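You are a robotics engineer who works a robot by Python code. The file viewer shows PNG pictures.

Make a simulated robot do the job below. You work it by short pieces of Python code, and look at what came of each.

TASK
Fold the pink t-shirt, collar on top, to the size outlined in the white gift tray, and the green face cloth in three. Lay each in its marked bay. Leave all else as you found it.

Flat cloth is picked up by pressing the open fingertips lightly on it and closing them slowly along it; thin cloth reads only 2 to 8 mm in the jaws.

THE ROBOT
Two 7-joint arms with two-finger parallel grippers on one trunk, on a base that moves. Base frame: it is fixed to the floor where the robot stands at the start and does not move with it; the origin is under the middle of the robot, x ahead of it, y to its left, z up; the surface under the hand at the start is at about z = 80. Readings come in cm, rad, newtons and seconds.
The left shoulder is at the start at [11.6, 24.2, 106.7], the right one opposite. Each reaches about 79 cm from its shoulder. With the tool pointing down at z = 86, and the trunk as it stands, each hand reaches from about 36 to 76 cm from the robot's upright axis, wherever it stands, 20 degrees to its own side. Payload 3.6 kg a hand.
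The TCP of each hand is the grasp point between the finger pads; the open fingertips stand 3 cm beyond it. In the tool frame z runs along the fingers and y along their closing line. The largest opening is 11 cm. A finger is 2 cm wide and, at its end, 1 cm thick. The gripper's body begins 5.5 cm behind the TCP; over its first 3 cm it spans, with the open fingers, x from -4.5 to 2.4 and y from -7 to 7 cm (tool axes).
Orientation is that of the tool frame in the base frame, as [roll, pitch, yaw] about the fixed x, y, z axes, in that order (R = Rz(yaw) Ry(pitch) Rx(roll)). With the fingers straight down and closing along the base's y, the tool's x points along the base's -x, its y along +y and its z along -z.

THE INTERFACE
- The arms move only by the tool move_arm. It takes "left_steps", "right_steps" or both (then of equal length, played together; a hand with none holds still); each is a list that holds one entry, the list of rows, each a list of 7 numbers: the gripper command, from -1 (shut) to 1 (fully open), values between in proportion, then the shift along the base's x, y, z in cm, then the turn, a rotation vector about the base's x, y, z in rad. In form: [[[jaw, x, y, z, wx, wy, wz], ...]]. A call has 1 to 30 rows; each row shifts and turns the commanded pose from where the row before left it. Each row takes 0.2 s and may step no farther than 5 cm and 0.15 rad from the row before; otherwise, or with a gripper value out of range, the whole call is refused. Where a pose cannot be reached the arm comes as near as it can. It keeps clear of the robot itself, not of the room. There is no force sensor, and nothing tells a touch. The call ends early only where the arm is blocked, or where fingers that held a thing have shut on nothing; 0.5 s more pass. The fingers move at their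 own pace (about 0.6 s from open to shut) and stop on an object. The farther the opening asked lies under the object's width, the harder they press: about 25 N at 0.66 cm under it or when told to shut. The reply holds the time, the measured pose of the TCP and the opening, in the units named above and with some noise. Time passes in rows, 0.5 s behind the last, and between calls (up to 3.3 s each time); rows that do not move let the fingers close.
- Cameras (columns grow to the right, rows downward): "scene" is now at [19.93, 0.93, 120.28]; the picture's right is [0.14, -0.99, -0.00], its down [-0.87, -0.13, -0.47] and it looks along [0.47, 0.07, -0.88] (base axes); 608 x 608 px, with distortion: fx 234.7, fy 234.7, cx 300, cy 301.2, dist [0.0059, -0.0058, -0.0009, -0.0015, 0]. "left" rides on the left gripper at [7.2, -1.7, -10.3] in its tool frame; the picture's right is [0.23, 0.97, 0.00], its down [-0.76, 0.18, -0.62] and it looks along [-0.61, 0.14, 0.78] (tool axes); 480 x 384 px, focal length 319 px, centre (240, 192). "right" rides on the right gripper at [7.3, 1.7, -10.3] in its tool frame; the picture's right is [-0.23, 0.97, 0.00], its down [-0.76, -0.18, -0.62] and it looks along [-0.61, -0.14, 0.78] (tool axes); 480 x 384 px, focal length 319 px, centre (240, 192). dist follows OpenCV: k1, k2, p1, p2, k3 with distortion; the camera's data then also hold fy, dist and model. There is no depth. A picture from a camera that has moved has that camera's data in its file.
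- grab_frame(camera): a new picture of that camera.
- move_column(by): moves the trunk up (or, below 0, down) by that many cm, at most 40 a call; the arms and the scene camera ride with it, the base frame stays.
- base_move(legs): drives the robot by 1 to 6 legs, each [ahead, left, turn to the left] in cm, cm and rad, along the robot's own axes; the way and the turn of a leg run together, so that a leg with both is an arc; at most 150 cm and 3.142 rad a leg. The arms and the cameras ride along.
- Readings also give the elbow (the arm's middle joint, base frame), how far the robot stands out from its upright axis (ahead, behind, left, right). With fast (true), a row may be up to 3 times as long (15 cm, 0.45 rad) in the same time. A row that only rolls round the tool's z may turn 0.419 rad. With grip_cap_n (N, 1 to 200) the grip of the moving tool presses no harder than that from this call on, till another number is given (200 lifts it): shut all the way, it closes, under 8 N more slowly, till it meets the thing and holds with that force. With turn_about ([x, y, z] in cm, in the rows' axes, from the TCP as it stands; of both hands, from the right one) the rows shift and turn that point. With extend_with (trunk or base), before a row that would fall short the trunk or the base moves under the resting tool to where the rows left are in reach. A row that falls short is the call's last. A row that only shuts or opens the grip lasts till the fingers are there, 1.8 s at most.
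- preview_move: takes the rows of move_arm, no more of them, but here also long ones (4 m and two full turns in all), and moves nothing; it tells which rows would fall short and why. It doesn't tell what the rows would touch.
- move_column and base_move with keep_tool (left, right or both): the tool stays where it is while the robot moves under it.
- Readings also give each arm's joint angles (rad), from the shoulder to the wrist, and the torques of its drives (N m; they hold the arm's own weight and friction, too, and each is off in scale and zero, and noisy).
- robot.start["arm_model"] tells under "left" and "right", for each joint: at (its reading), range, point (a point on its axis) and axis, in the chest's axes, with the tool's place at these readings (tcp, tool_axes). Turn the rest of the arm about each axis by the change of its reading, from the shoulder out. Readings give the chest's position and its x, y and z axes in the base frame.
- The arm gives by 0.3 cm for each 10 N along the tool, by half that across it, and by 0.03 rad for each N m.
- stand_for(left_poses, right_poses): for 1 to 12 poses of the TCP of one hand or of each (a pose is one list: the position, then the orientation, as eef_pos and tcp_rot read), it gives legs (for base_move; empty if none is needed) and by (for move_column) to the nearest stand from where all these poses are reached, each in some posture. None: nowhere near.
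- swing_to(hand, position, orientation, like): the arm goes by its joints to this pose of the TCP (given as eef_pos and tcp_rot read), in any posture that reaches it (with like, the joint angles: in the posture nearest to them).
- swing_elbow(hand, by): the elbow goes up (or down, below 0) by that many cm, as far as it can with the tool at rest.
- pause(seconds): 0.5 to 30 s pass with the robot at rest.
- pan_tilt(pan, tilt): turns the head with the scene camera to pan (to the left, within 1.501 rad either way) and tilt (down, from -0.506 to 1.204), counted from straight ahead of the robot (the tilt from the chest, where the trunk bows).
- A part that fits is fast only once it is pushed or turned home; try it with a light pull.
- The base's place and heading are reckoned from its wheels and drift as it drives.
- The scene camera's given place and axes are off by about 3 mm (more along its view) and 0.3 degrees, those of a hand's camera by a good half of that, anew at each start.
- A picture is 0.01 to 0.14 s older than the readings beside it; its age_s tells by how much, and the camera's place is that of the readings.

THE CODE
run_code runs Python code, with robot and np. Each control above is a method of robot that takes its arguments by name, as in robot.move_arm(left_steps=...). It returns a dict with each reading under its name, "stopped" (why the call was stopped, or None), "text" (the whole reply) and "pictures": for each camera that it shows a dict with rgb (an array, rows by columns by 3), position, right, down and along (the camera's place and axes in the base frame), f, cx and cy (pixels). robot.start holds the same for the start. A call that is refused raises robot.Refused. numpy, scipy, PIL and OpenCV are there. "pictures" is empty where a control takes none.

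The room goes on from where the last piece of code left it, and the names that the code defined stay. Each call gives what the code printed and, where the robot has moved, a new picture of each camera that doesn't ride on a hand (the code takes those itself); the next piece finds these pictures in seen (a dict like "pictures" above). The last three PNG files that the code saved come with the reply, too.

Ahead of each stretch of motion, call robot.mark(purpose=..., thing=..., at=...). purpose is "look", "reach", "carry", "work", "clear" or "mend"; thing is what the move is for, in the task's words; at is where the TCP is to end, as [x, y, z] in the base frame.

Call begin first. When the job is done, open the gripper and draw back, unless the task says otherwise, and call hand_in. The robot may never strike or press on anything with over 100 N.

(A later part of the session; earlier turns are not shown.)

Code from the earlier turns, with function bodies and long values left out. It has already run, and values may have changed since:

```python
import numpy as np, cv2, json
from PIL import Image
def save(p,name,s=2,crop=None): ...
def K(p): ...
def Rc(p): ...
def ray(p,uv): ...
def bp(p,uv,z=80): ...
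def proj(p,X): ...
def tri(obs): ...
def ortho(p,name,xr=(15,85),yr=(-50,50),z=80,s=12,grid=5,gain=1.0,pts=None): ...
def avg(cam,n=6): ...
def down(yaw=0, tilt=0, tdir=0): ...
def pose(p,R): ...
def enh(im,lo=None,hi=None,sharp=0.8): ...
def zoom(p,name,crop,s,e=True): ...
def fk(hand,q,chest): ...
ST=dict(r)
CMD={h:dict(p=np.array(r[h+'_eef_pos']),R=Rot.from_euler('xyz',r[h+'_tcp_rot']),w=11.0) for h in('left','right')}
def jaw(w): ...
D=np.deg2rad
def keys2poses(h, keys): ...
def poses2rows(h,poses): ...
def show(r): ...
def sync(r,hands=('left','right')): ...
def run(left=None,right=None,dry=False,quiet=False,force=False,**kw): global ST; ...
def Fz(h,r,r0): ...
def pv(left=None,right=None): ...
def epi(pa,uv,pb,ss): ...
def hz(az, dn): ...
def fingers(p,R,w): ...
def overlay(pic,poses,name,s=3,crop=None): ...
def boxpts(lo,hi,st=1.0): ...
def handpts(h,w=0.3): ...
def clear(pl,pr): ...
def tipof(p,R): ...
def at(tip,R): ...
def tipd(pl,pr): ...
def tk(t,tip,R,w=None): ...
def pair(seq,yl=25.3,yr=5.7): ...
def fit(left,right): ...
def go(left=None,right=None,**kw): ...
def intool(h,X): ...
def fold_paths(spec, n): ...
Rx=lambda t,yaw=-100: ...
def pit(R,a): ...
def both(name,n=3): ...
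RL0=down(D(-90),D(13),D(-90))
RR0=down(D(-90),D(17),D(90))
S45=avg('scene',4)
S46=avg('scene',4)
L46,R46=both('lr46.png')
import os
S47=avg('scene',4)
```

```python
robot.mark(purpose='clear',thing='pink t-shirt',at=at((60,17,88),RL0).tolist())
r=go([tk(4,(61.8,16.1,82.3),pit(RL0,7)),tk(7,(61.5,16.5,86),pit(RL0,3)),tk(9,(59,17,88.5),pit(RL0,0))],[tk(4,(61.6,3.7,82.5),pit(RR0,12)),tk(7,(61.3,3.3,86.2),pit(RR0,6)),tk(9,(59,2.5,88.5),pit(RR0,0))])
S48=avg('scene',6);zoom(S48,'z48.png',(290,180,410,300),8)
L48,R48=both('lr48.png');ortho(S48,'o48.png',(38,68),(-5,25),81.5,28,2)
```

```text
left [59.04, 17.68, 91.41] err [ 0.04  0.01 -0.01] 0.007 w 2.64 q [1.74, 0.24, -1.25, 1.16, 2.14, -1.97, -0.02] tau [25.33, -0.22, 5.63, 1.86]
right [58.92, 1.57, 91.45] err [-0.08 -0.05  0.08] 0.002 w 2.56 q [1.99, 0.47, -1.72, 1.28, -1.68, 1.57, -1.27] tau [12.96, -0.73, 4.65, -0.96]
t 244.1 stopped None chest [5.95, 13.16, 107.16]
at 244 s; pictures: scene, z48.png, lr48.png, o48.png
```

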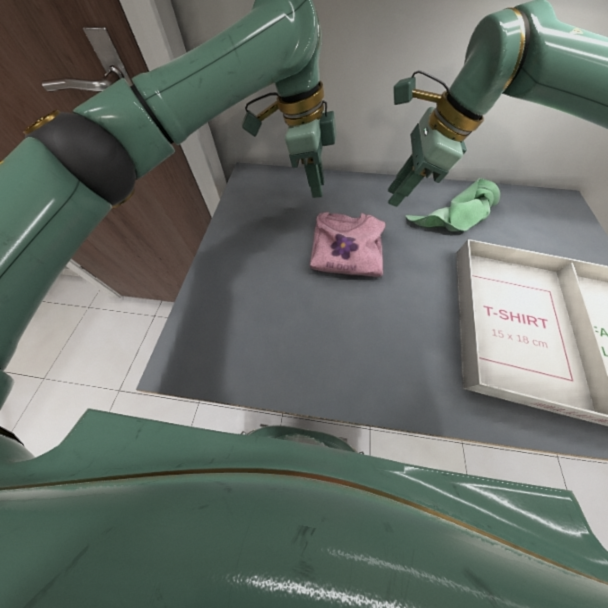

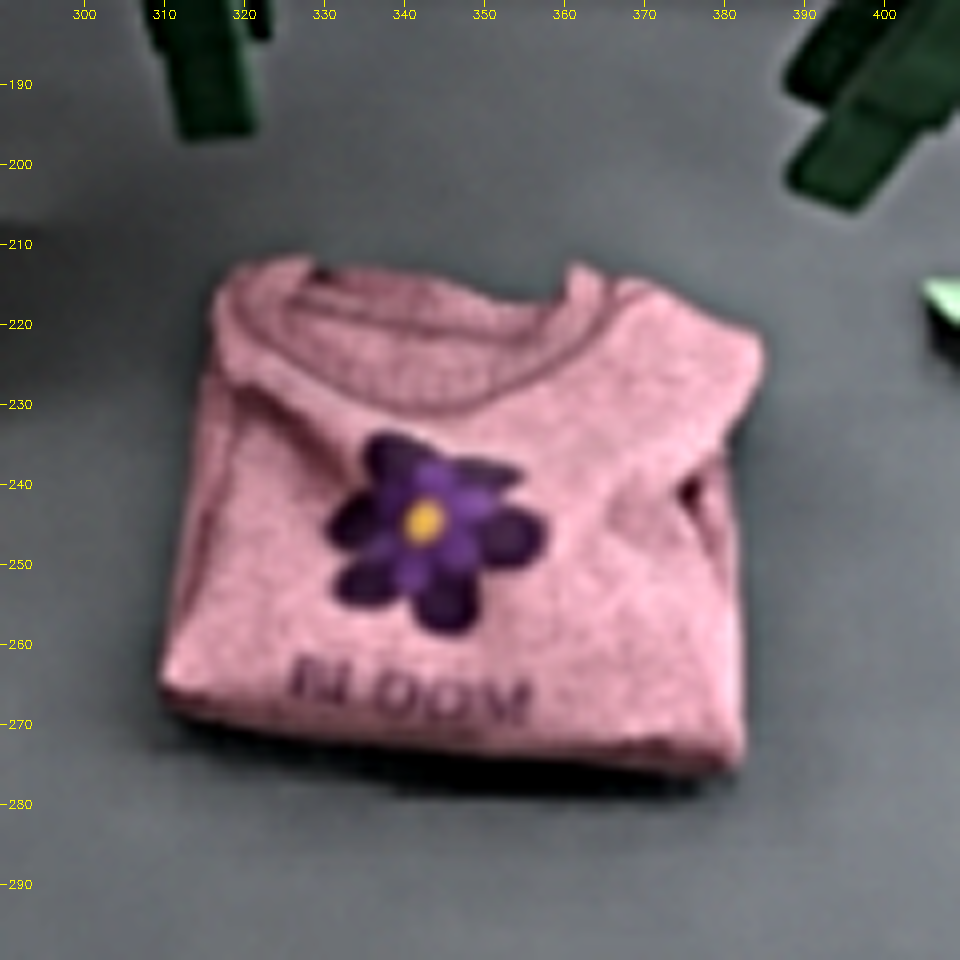

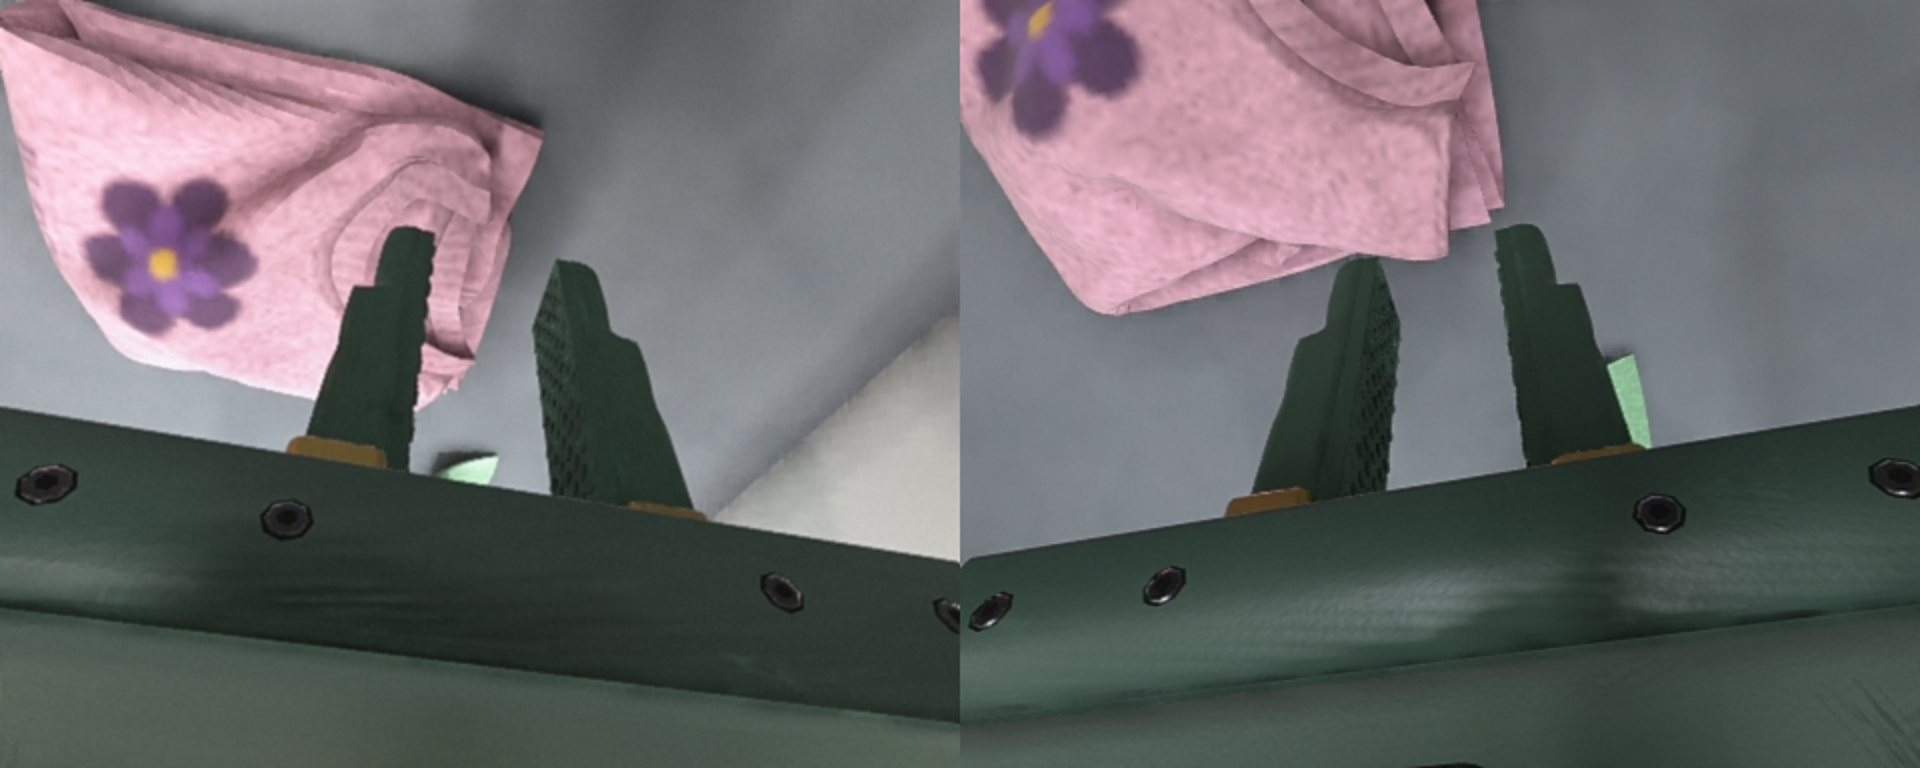

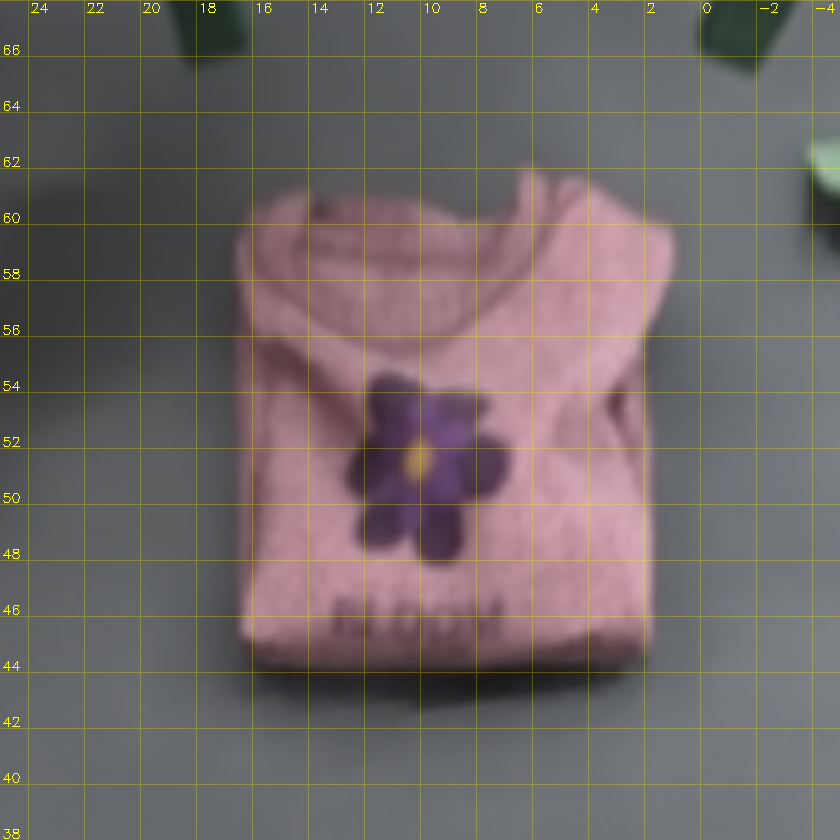

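```python
P={k:v for k,v in globals().items() if isinstance(v,dict) and 'rgb' in v and 'along' in v}
for k,v in P.items():
    if v['rgb'].shape[0]==608: print(k,np.round(v['position'],0),np.round(v['along'],2),end=' | ')
print();print({k:v for k,v in ST.items() if k not in('pictures','text')})
save(robot.start['pictures']['scene'],'s0.png',2)
```

```text
S0 [ 20.   1. 120.] [ 0.47  0.07 -0.88] | S1 [ 10.  14. 120.] [ 0.47  0.07 -0.88] | S2 [ 10.  14. 120.] [ 0.47  0.07 -0.88] | S3 [ 10.  14. 120.] [ 0.47  0.07 -0.88] | S4 [ 10.  14. 120.] [ 0.47  0.07 -0.88] | S5 [ 10.  14. 120.] [ 0.47  0.07 -0.88] | S6 [ 10.  14. 120.] [ 0.47  0.07 -0.88] | S7 [ 10.  14. 120.] [ 0.47  0.07 -0.88] | S8 [ 10.  14. 120.] [ 0.47  0.07 -0.88] | S9 [ 16.  14. 120.] [ 0.47  0.07 -0.88] | S10 [ 16.  14. 120.] [ 0.47  0.07 -0.88] | S11 [ 16.  14. 120.] [ 0.47  0.07 -0.88] | S12 [ 16.  14. 120.] [ 0.47  0.07 -0.88] | S13 [ 16.  14. 120.] [ 0.47  0.07 -0.88] | S14 [ 16.  14. 120.] [ 0.47  0.07 -0.88] | S15 [ 16.  14. 120.] [ 0.47  0.07 -0.88] | S16 [ 16.  14. 120.] [ 0.47  0.07 -0.88] | S17 [ 16.  14. 120.] [ 0.47  0.07 -0.88] | S18 [ 16.  14. 120.] [ 0.47  0.07 -0.88] | S19 [ 16.  14. 120.] [ 0.47  0.07 -0.88] | S20 [ 16.  14. 120.] [ 0.47  0.07 -0.88] | S21 [ 16.  14. 120.] [ 0.47  0.07 -0.88] | S22 [ 16.  14. 120.] [ 0.47  0.07 -0.88] | S23 [ 16.  14. 120.] [ 0.47  0.07 -0.88] | S24 [ 16.  14. 120.] [ 0.47  0.07 -0.88] | S25 [ 16.  14. 120.] [ 0.47  0.07 -0.88] | S26 [ 16.  14. 120.] [ 0.47  0.07 -0.88] | S27 [ 16.  14. 120.] [ 0.47  0.07 -0.88] | S28 [ 16.  14. 120.] [ 0.47  0.07 -0.88] | S29 [ 16.  14. 120.] [ 0.47  0.07 -0.88] | S30 [ 16.  14. 120.] [ 0.47  0.07 -0.88] | S31 [ 16.  14. 120.] [ 0.47  0.07 -0.88] | S32 [ 16.  14. 120.] [ 0.47  0.07 -0.88] | S33 [ 16.  14. 120.] [ 0.47  0.07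 -0.88] | S34 [ 16.  14. 120.] [ 0.47  0.07 -0.88] | S35 [ 16.  14. 120.] [ 0.47  0.07 -0.88] | S36 [ 16.  14. 120.] [ 0.47  0.07 -0.88] | S37 [ 16.  14. 120.] [ 0.47  0.07 -0.88] | S38 [ 16.  14. 120.] [ 0.47  0.07 -0.88] | S39 [ 16.  14. 120.] [ 0.47  0.07 -0.88] | S40 [ 16.  14. 120.] [ 0.47  0.07 -0.88] | S41 [ 16.  14. 120.] [ 0.47  0.07 -0.88] | S42 [ 16.  14. 120.] [ 0.47  0.07 -0.88] | S45 [ 16.  14. 120.] [ 0.47  0.07 -0.88] | S46 [ 16.  14. 120.] [ 0.47  0.07 -0.88] | S47 [ 16.  14. 120.] [ 0.47  0.07 -0.88] | S48 [ 16.  14. 120.] [ 0.47  0.07 -0.88] | 
{'stopped': None, 't': 244.1, 'left_eef_pos': [59.04, 17.68, 91.41], 'left_tcp_rot': [3.138, 0.228, 1.576], 'left_grip_width': 2.64, 'left_joint angles': [1.735, 0.236, -1.25, 1.159, 2.138, -1.972, -0.017], 'left_joint torques': [25.33, -0.22, 5.63, 1.86, 0.3, -0.1, -0.18], 'left_elbow': [38.7, 41.92, 104.2], 'right_eef_pos': [58.92, 1.57, 91.45], 'right_tcp_rot': [3.14, -0.297, 1.571], 'right_grip_width': 2.56, 'right_joint angles': [1.99, 0.471, -1.721, 1.283, -1.676, 1.571, -1.267], 'right_joint torques': [12.96, -0.73, 4.65, -0.96, 0.23, -0.05, -0.03], 'right_elbow': [36.71, -22.6, 110.49], "left joints allow a turn about the tool's z of": [3.316, -3.491], "right joints allow a turn about the tool's z of": [4.363, -1.745], 'trunk travel left (down, up)': [-18.5, 57.8], 'robot x, y, heading': [-3.88, 13.25, -0.0], 'stands out': [68.0, 31.0, 36.0, 43.0], 'chest position': [5.95, 13.16, 107.16], 'chest axes': [[0.9628, 0.0003, -0.2701], [-0.0003, 1.0, 0.0], [0.2701, 0.0, 0.9628]], 'head pan, tilt': [0.145, 1.079]}
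at 244 s; pictures: s0.png
```

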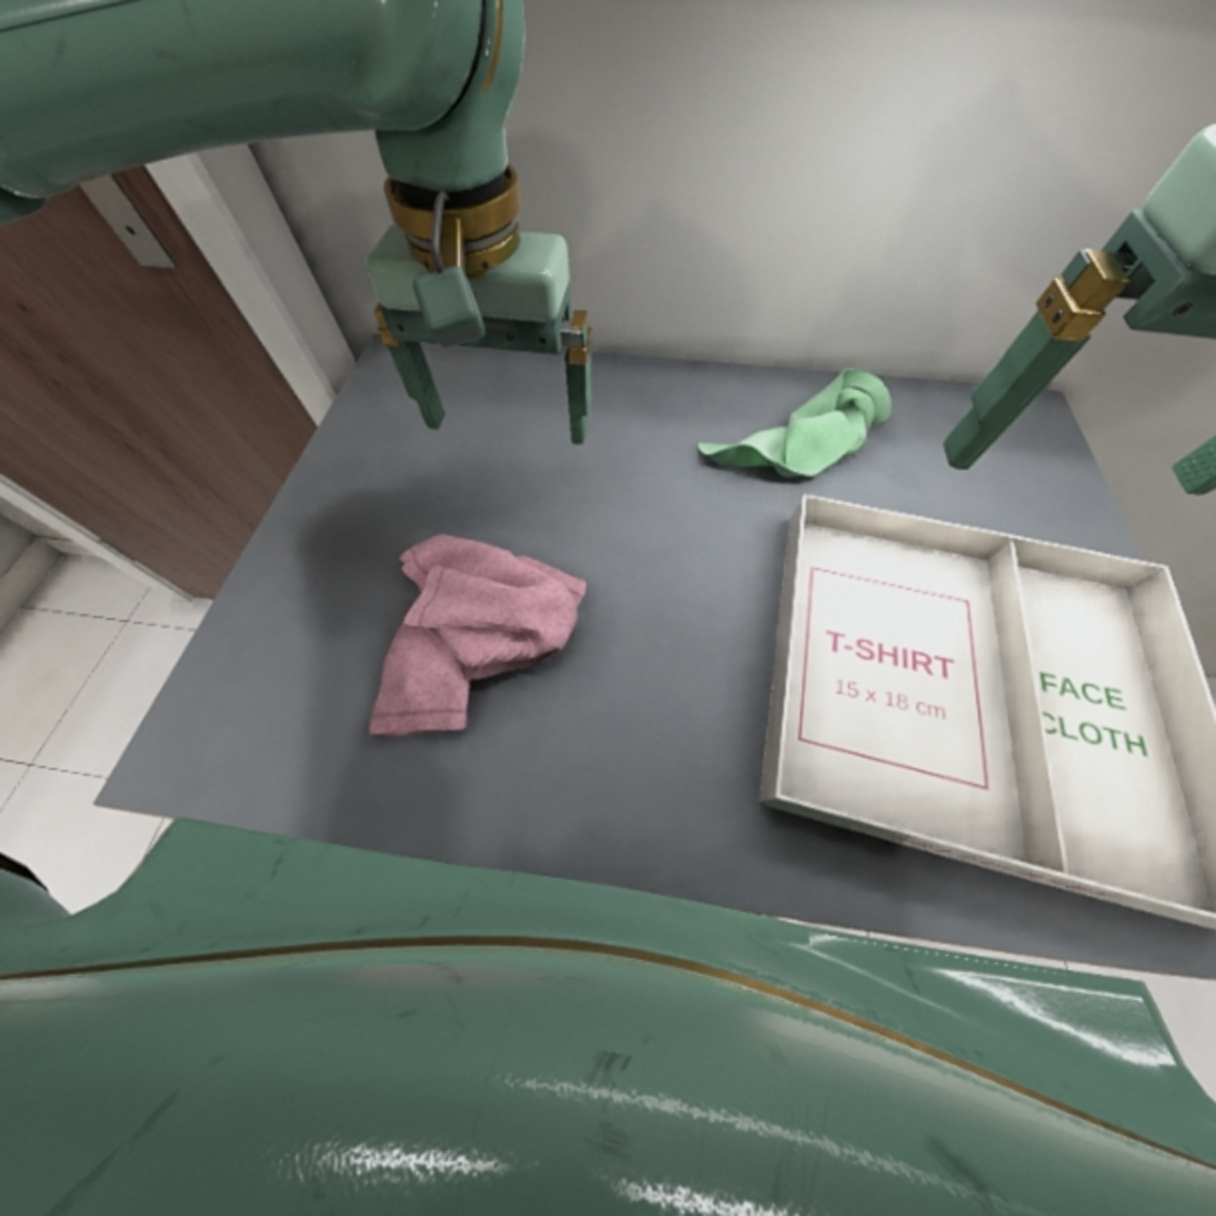

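```python
robot.mark(purpose='look',thing='white gift tray',at=CMD['right']['p'].tolist())
r=robot.pan_tilt(pan=-1.1,tilt=0.85)
S49=avg('scene',4);save(S49,'s49.png',2);print(r['text'][:300])
```

```text
t: 245.9
left_eef_pos: [58.99, 17.67, 91.46]
left_tcp_rot: [3.14, 0.228, 1.576]
left_grip_width: 2.64
left_joint angles: [1.735, 0.236, -1.251, 1.157, 2.142, -1.974, -0.017]
left_joint torques: [24.77, 0.17, 5.83, 1.84, 0.22, -0.03, -0.07]
left_elbow: [38.7, 41.92, 104.2]
right_eef_pos: [58.93, 1.57
at 246 s; pictures: scene, s49.png
```

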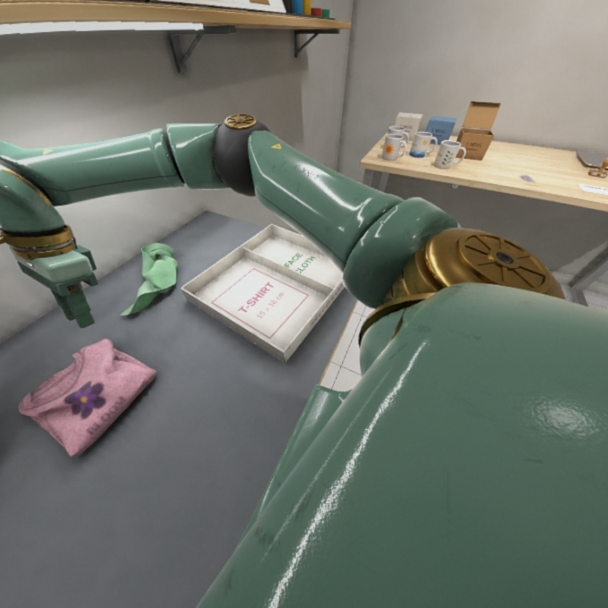

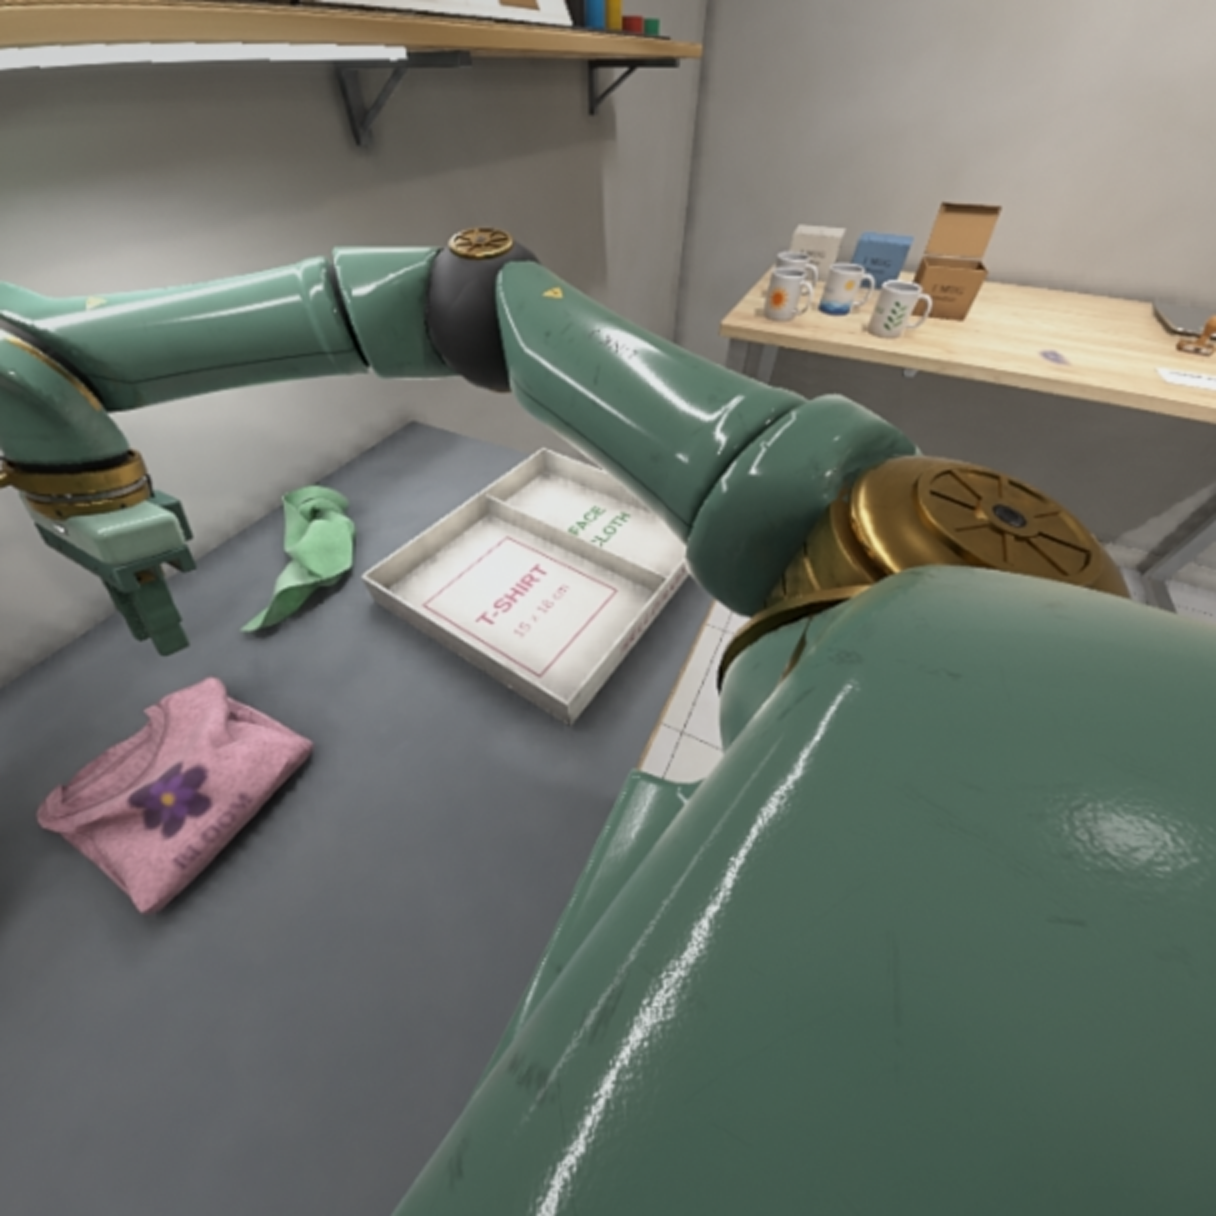

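```python
for z in (72,80,90): print(z,[np.round(bp(S49,uv,z),0).tolist() for uv in [(361,162),(607,203),(386,135)]])
print('leg foot',np.round(bp(S49,(580,300),0),0))
def ray(p,uv):
    a=bp(p,uv,p['position'][2]-10)-np.array(p['position']);return a/np.linalg.norm(a)
o=np.array(S49['position'])
def onx(uv,x):
    d=ray(S49,uv);d=d if d[0]>0 else -d
    return o+d*(x-o[0])/d[0]
print('bracket foot/top at wall',onx((180,72),80).round(0),onx((170,33),80).round(0),onx((296,56),80).round(0),onx((295,30),80).round(0))
for x in (55,60,65): print(x,onx((350,27),x).round(0),onx((100,17),x).round(0),onx((5,33),x).round(0),onx((200,28),x).round(0))
r=robot.pan_tilt(pan=0.0,tilt=1.08)
```

```text
72 [[51.0, -145.0, 72.0], [-65.0, -149.0, 72.0], [51.0, -207.0, 72.0]]
80 [[45.0, -121.0, 80.0], [-52.0, -124.0, 80.0], [45.0, -173.0, 80.0]]
90 [[37.0, -91.0, 90.0], [-37.0, -93.0, 90.0], [37.0, -130.0, 90.0]]
leg foot [-112. -179.    0.]
Traceback (most recent call last):
  File "code109", line 4, in ray
    a=bp(p,uv,p['position'][2]-10)-np.array(p['position']);return a/np.linalg.norm(a)
      ~~^^^^^^^^^^^^^^^^^^^^^^^^^^
  File "code2", line 10, in bp
    d=ray(p,uv); t=(z-p['position'][2])/d[:,2]
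  File "code109", line 4, in ray
    a=bp(p,uv,p['position'][2]-10)-np.array(p['position']);return a/np.linalg.norm(a)
      ~~^^^^^^^^^^^^^^^^^^^^^^^^^^
  File "code2", line 10, in bp
    d=ray(p,uv); t=(z-p['position'][2])/d[:,2]
RecursionError: maximum recursion depth exceeded
at 246 s; pictures: none, as the robot has not moved
```

```python
import linecache
exec(''.join(linecache.getlines('code2')[3:8]))
def onx(p,uv,x):
    d=ray(p,uv)[0];o=np.array(p['position']);return o+d*(x-o[0])/d[0]
print('bracket foot/top at wall',[onx(S49,uv,80).round(0).tolist() for uv in [(180,72),(170,33),(296,56),(295,30)]])
for x in (55,60,65): print(x,[onx(S49,uv,x).round(0).tolist() for uv in [(350,27),(100,17),(5,33),(200,28)]])
r=robot.pan_tilt(pan=0.0,tilt=1.08)
S50=avg('scene',6)
for nm,uv,z in []: pass
ortho(S50,'o50.png',(20,66),(-50,22),80.3,16,2)
```

```text
bracket foot/top at wall [[80.0, -56.0, 115.0], [80.0, -56.0, 122.0], [80.0, -121.0, 115.0], [80.0, -120.0, 123.0]]
55 [[55.0, -114.0, 123.0], [55.0, -22.0, 123.0], [55.0, -11.0, 122.0], [55.0, -39.0, 122.0]]
60 [[60.0, -129.0, 124.0], [60.0, -26.0, 124.0], [60.0, -14.0, 122.0], [60.0, -45.0, 122.0]]
65 [[65.0, -143.0, 124.0], [65.0, -29.0, 124.0], [65.0, -16.0, 122.0], [65.0, -50.0, 123.0]]
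at 248 s; pictures: scene, o50.png
```

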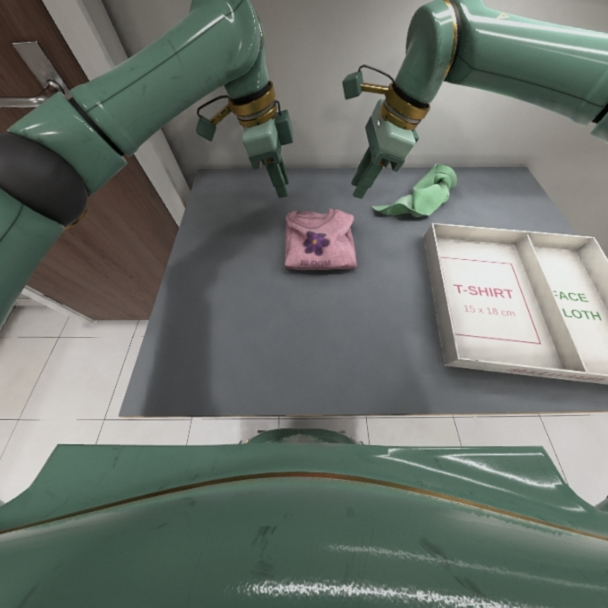

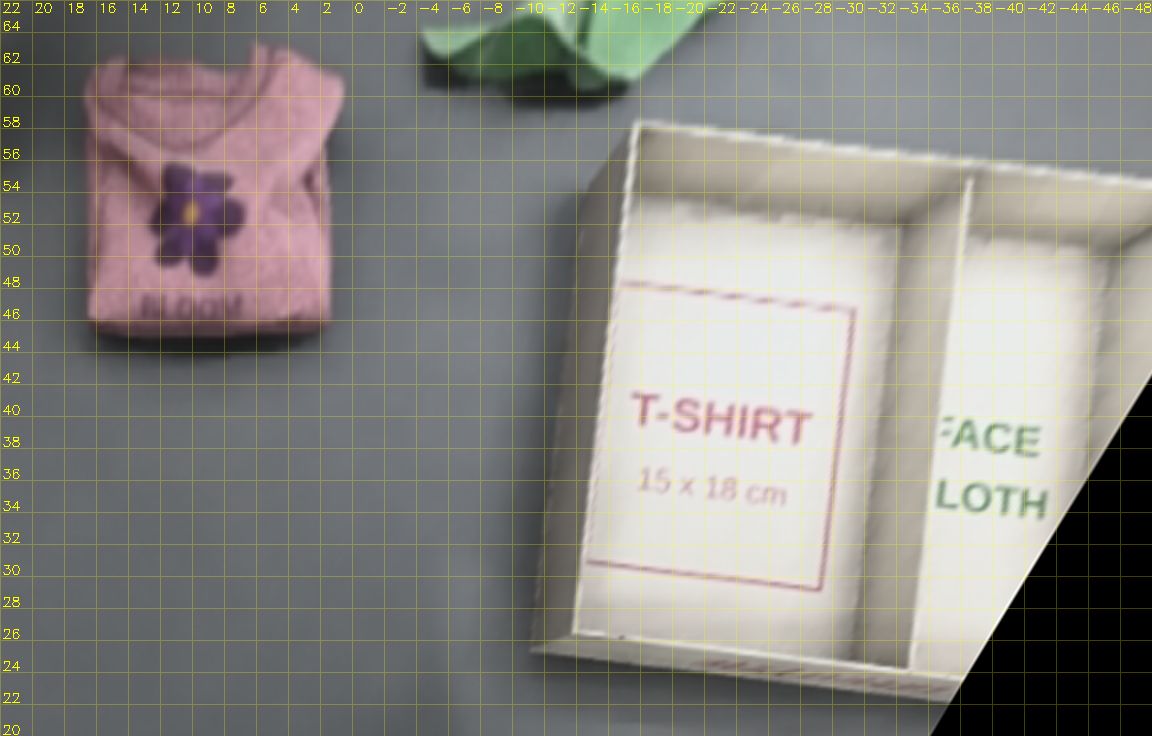

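```python
RL=pit(RL0,-12);RR=pit(RR0,-12)
robot.mark(purpose='reach',thing='pink t-shirt',at=at((46,15.3,80.5),RL).tolist())
r=go([tk(4,(51,16,87.8),pit(RL0,-6),3.4),tk(8,(45.8,15.3,85.3),RL,4.2)],[tk(4,(51,3,87.8),pit(RR0,-6),3.4),tk(8,(45.8,3.8,85.5),RR,4.2)])
r0=r
L51,R51=both('lr51.png')
def ab(name,A,B,xr,ya,yb,z,s=36):
    Image.fromarray(np.hstack([ortho(A,None,xr,ya,z,s,1),ortho(B,None,xr,yb,z,s,1)])).save(name)
ab('ab.png',L51,R51,(38,56),(5,21),(-2,14),81.2,42)
```

```text
left [45.23, 15.92, 88.17] err [ 0.04 -0.05  0.01] 0.005 w 4.04 q [1.67, 0.46, -1.4, 1.99, 1.83, -1.79, 0.47] tau [19.35, 0.15, 6.55, 1.32]
right [45.11, 2.84, 88.39] err [-0.09 -0.08  0.08] 0.004 w 4.24 q [1.96, 0.75, -1.73, 2.12, -2.06, 1.33, -0.57] tau [9.33, -0.51, 4.83, -0.51]
t 249.7 stopped None chest [5.87, 13.18, 107.3]
at 250 s; pictures: scene, lr51.png, ab.png
```

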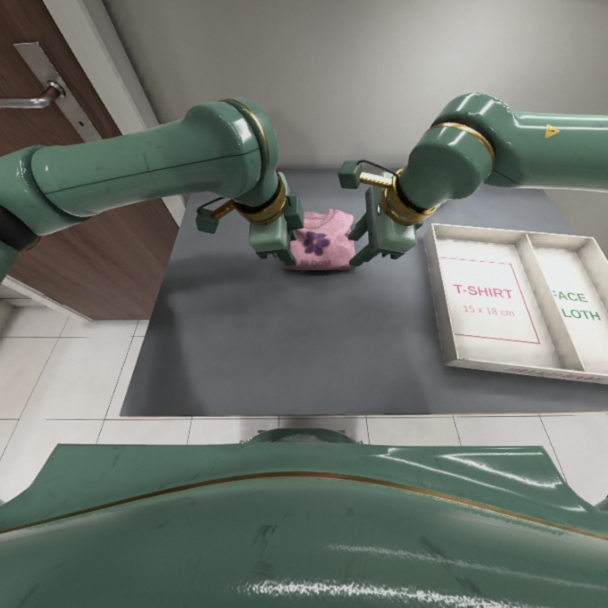

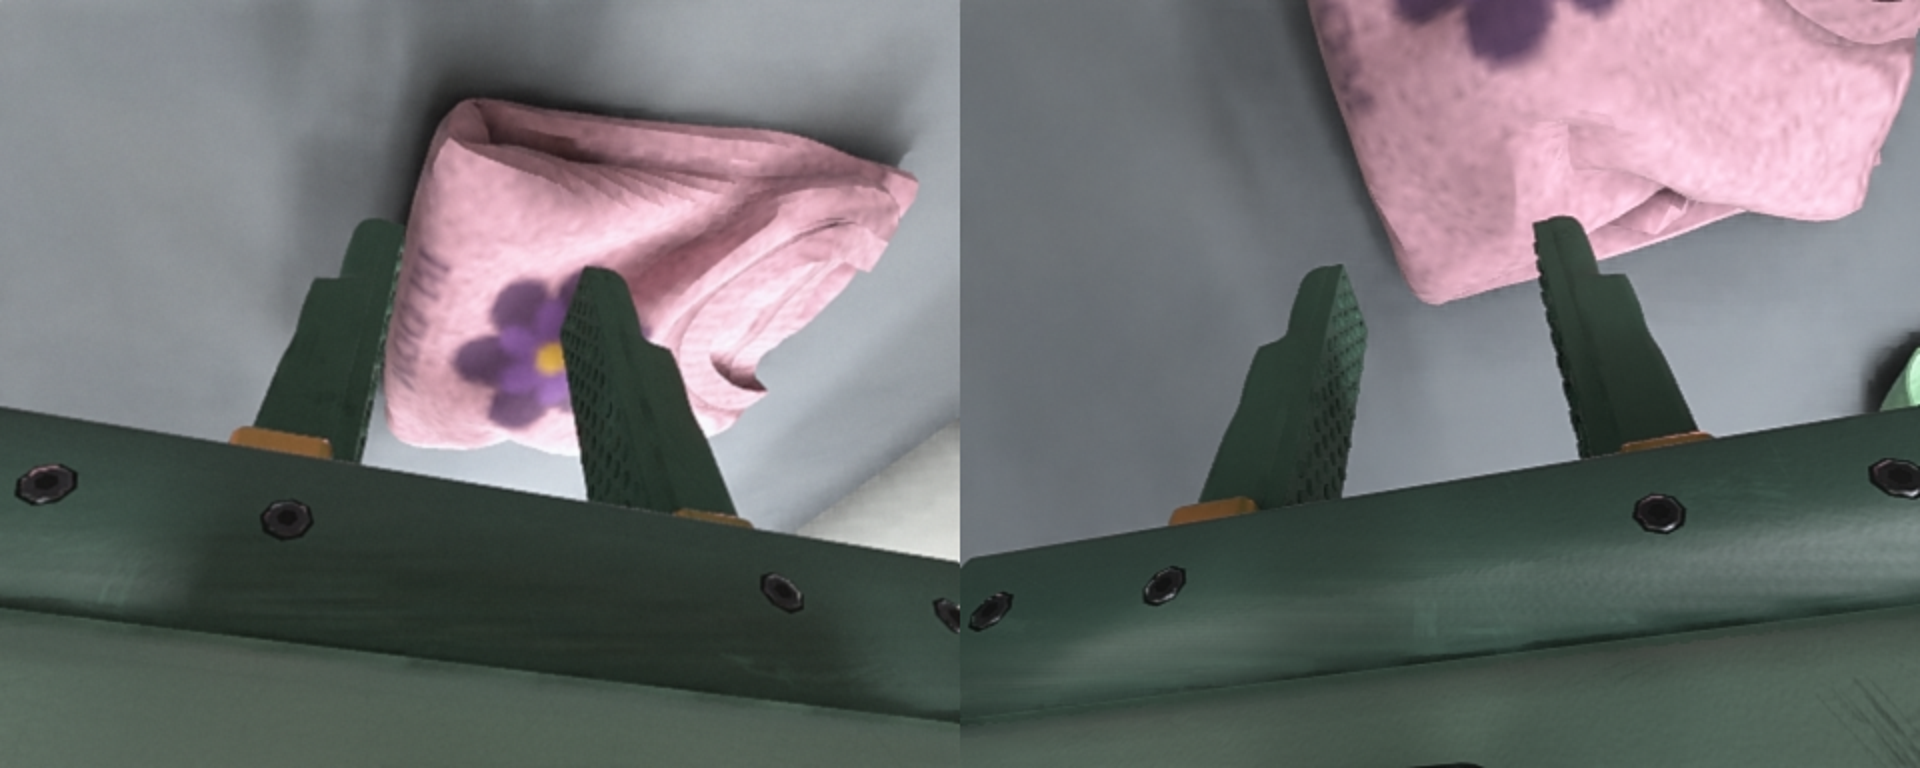

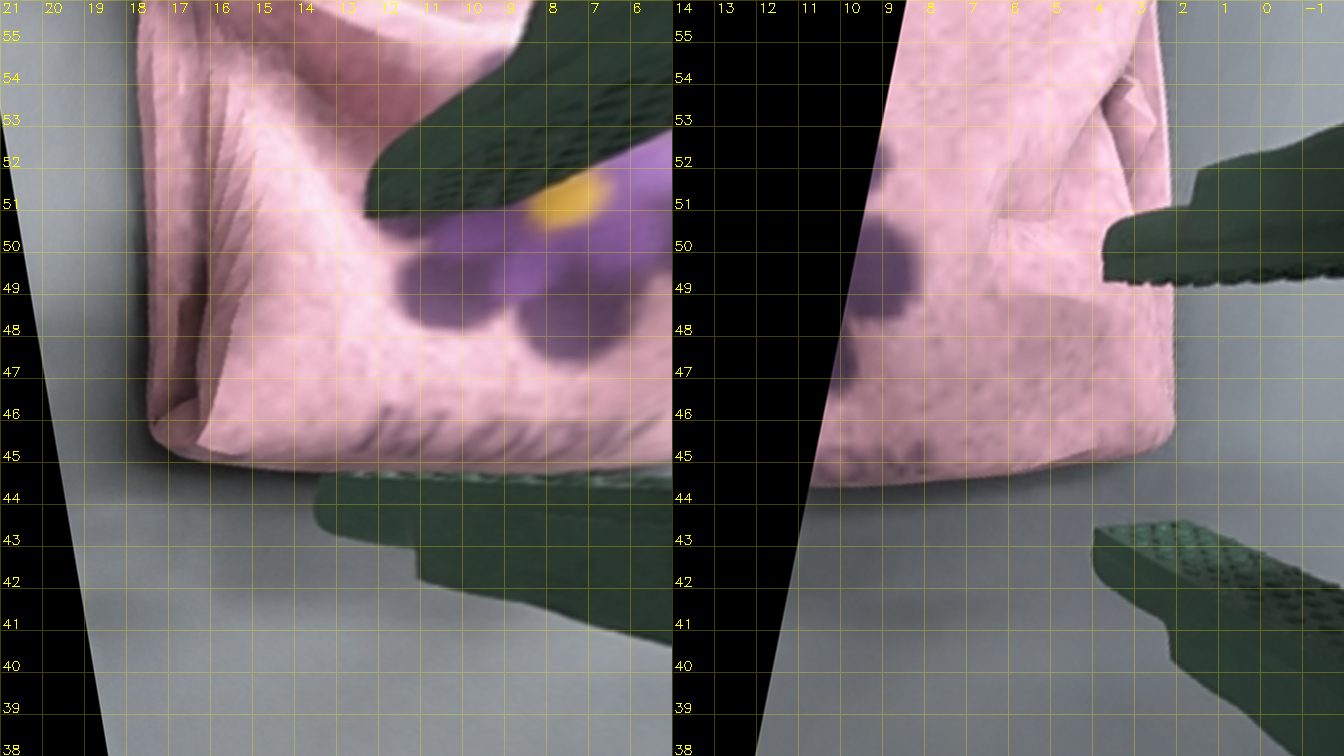

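```python
def bypin(R0,xin,y,zin,w,phi):
    R=pit(R0,-phi);c=np.array([np.cos(D(phi)),0,np.sin(D(phi))]);return np.array([xin,y,zin])-c*w/2,R,w
r=go([tk(3,*bypin(RL0,48.2,15.4,82.4,4.3,12)),tk(5,*bypin(RL0,48.3,15.4,80.8,4.3,12))],[tk(3,*bypin(RR0,48.2,4.0,82.6,4.3,12)),tk(5,*bypin(RR0,48.3,4.0,81.0,4.3,12))])
print(Fz('left',r,r0),Fz('right',r,r0))
L52,R52=both('lr52.png')
```

```text
left [45.56, 16.04, 83.5] err [-0.03 -0.03  0.29] 0.004 w 4.32 q [1.56, 0.46, -1.42, 1.96, 1.69, -1.73, 0.41] tau [16.28, 0.19, 4.36, 1.34]
right [45.49, 3.06, 83.77] err [-0.11 -0.06  0.41] 0.004 w 4.24 q [1.88, 0.72, -1.8, 2.08, -2.13, 1.24, -0.52] tau [7.19, -0.99, 2.89, -0.47]
t 251.1 stopped None chest [5.81, 13.16, 107.2]
6.8127155218092295 5.386441090955445
at 251 s; pictures: scene, lr52.png
```

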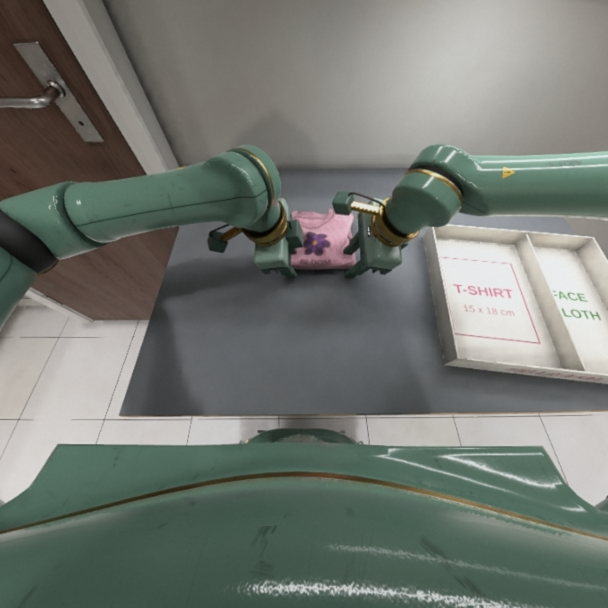

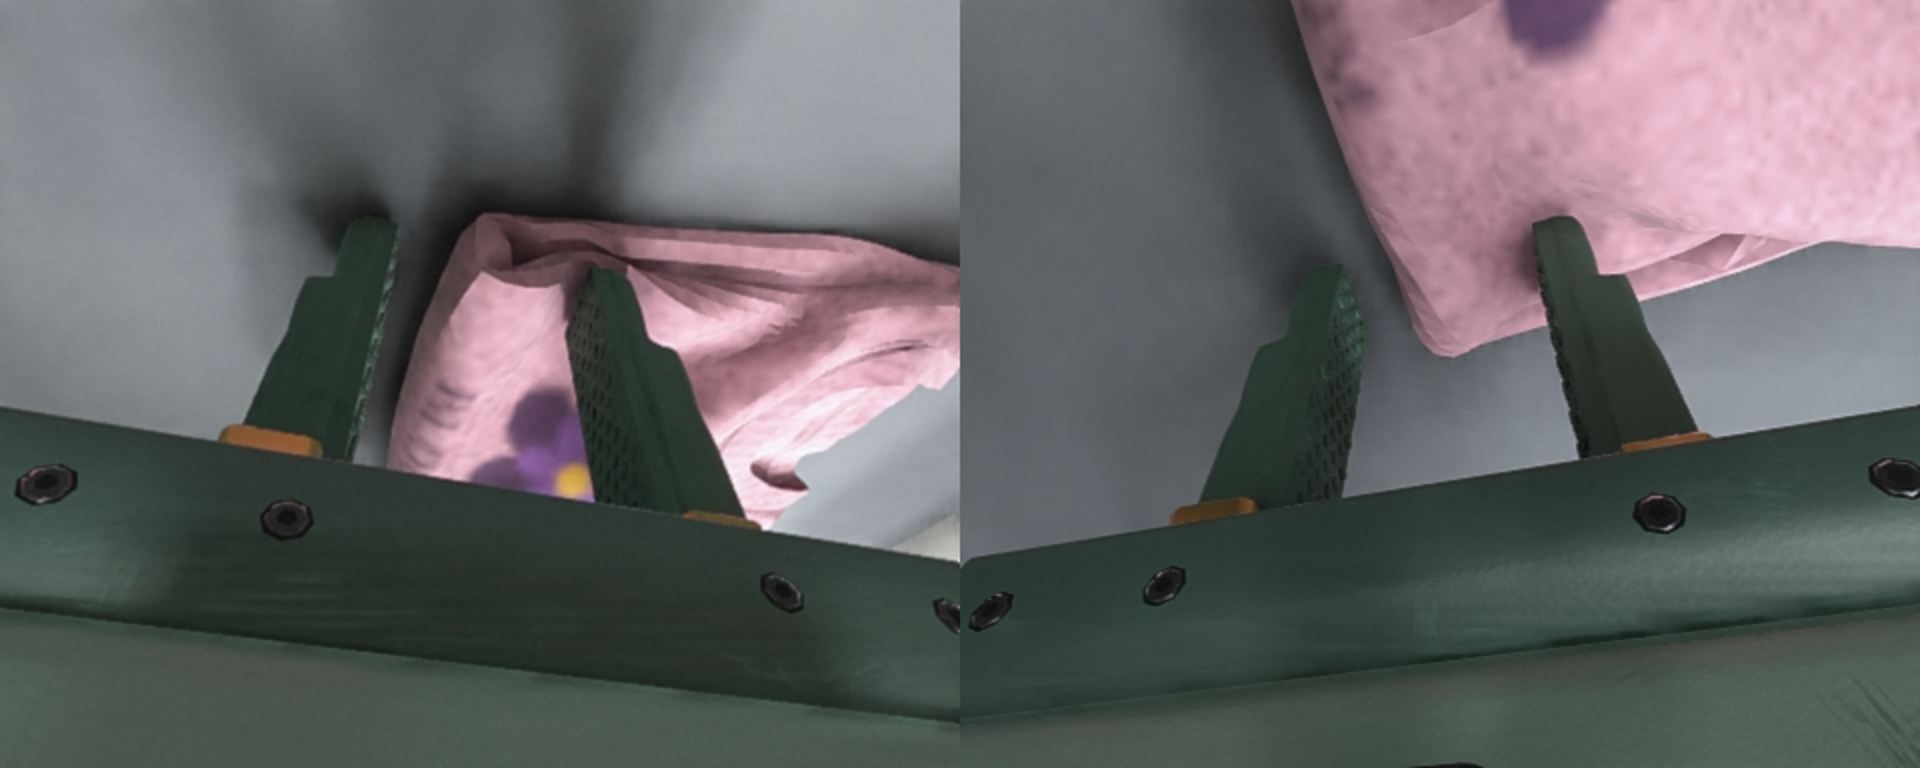

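```python
seq=[(3.85,16),(3.4,18),(2.95,20.5),(2.5,23.5),(2.05,27),(1.6,31),(0.8,32),(0,32)]
def mk(R0,y,z):
    out=[]
    for i,(w,ph) in enumerate(seq):
        t,R,_=bypin(R0,48.3-0.07*min(i,6),y,z,max(w,1.3),ph);out.append((at(t,R),R,w))
    return out+[out[-1]]
pl,pr=mk(RL0,15.4,80.9),mk(RR0,4.0,81.15)
print(clear(pl,pr), min((p[1].apply(handpts('left',p[2]))+p[0])[:,2][np.linalg.norm(handpts('left',p[2])-[0,0,3],axis=1)>8].min() for p in pl))
r=run(pl,pr)
print(Fz('left',r,r0),Fz('right',r,r0))
L53,R53=both('lr53.png');S53=avg('scene',4);zoom(S53,'z53.png',(260,180,380,300),8)
```

```text
[3.3 3.3 3.3 3.3 3.3 3.3 3.3 3.3 3.3] 83.41192904288064
left [45.65, 16.1, 83.2] err [-0.13  0.03  0.17] 0.006 w 0.8 q [1.5, 0.48, -1.49, 2.15, 1.26, -1.76, 0.55] tau [16.49, 0.1, 5.34, 1.19]
right [45.55, 3.05, 83.49] err [-0.26 -0.07  0.25] 0.002 w 0.88 q [1.84, 0.76, -1.87, 2.28, -2.72, 1.26, -0.24] tau [7.97, -0.46, 3.61, 0.05]
t 257.9 stopped None chest [5.78, 13.17, 107.17]
4.726853142885201 2.9899959178392272
at 258 s; pictures: scene, lr53.png, z53.png
```

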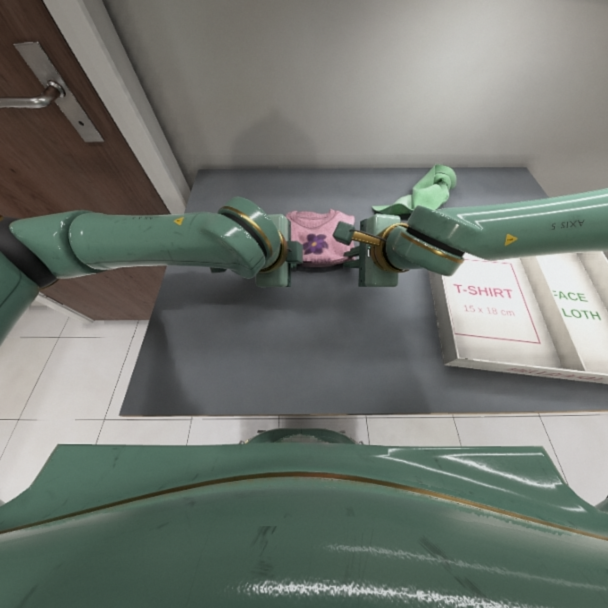

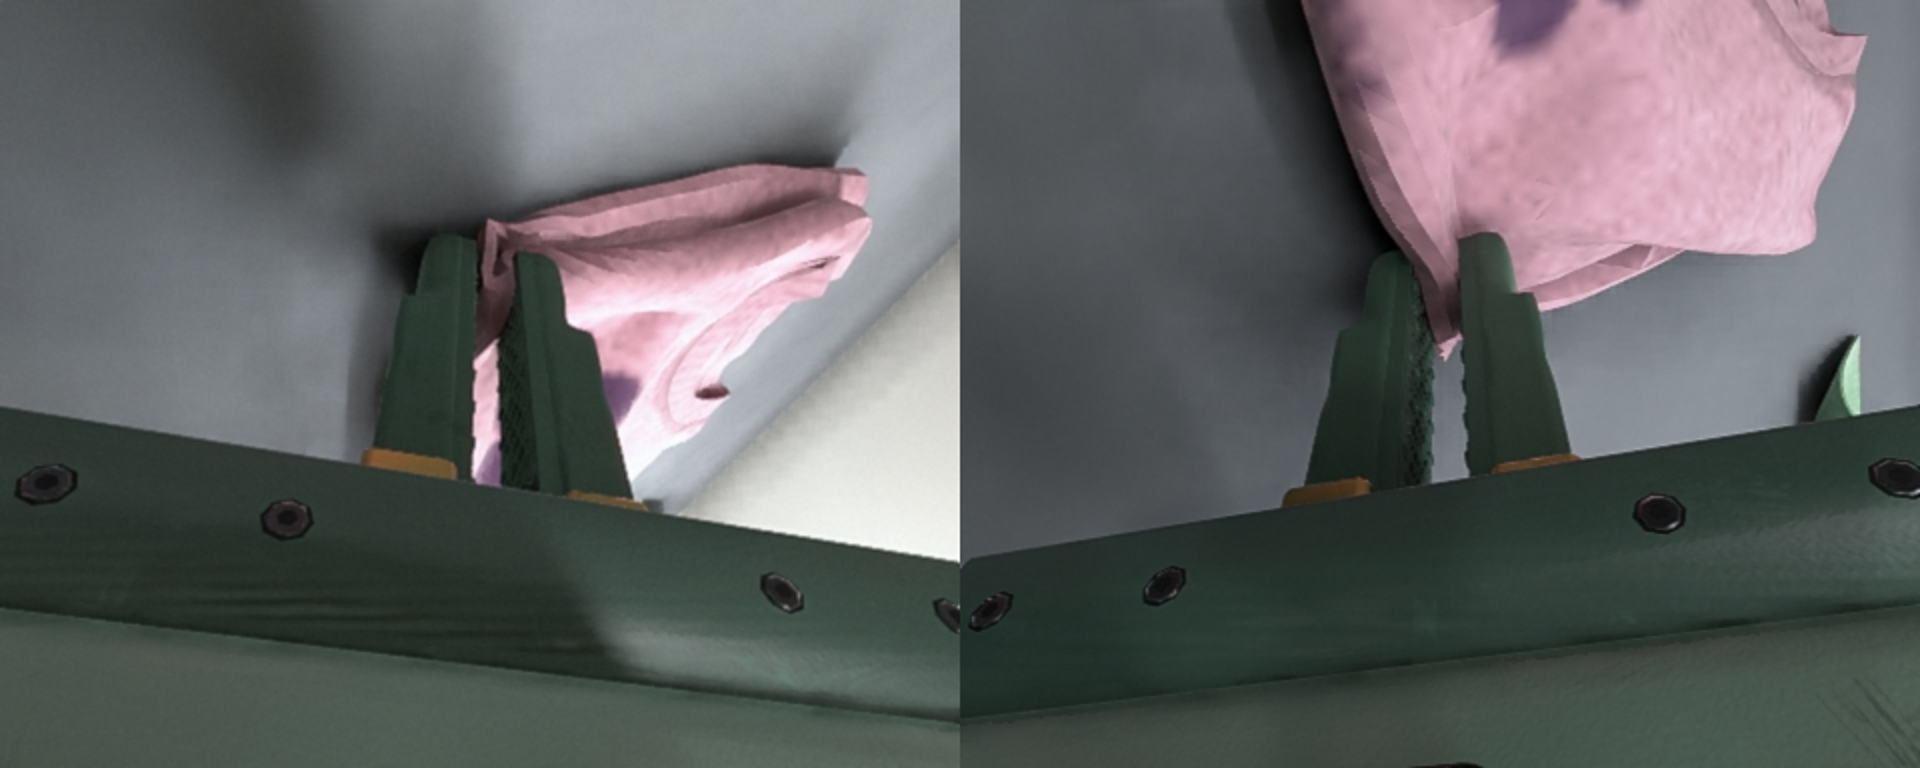

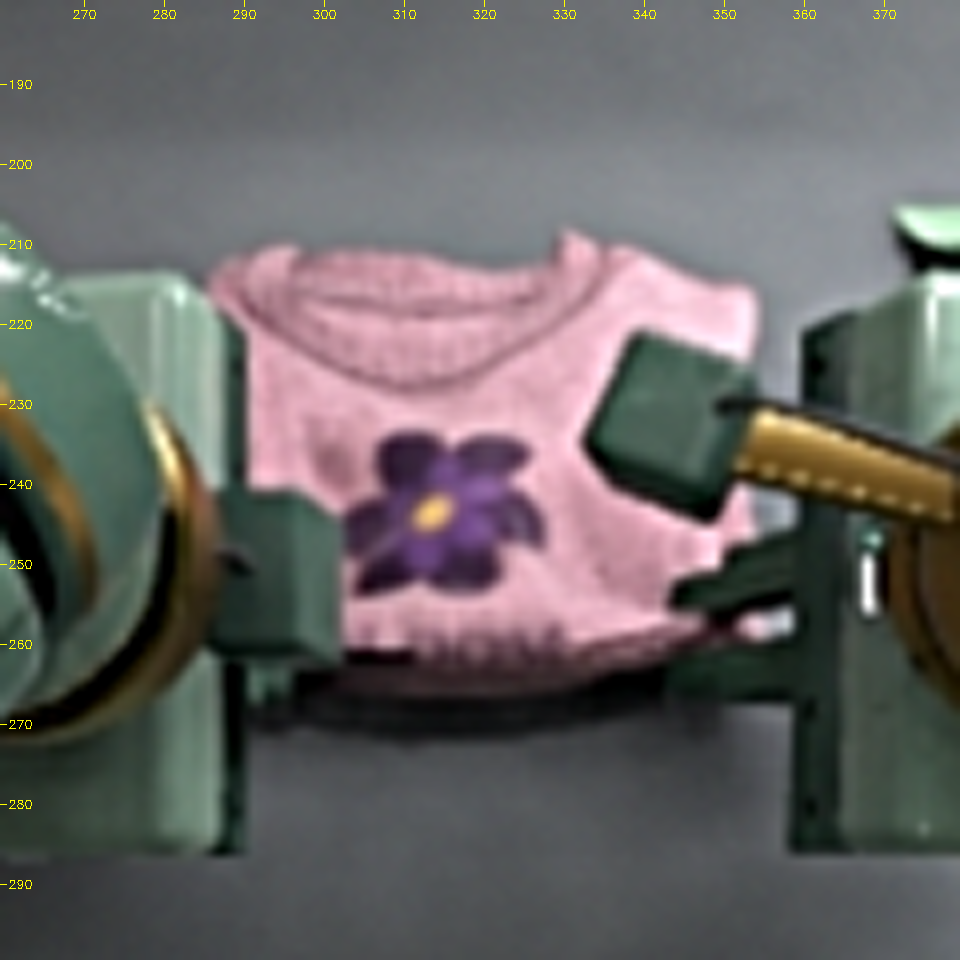

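```python
robot.mark(purpose='carry',thing='pink t-shirt',at=[32.5,-15.5,84])
r=go([tk(5,(47.8,15.4,86),pit(RL0,-32)),tk(14,(48.5,15.4,100.5),pit(RL0,-30))],[tk(5,(47.8,4.0,86.2),pit(RR0,-32)),tk(14,(48.5,4.0,100.7),pit(RR0,-30))])
L54,R54=both('lr54.png');S54=avg('scene',4);save(S54,'s54.png',2)
```

```text
left [47.07, 16.02, 103.02] err [ 0.03 -0.05 -0.01] 0.005 w 0.8 q [1.97, 0.44, -1.29, 2.04, 1.93, -1.95, 0.57] tau [18.96, 0.02, 6.5, -0.28]
right [46.98, 3.02, 103.23] err [-0.09 -0.1   0.05] 0.005 w 0.8 q [2.26, 0.76, -1.6, 2.16, -2.07, 1.46, -0.6] tau [8.85, -2.35, 4.51, -2.04]
t 261.0 stopped None chest [5.89, 13.16, 107.25]
at 263 s; pictures: scene, lr54.png, s54.png
```

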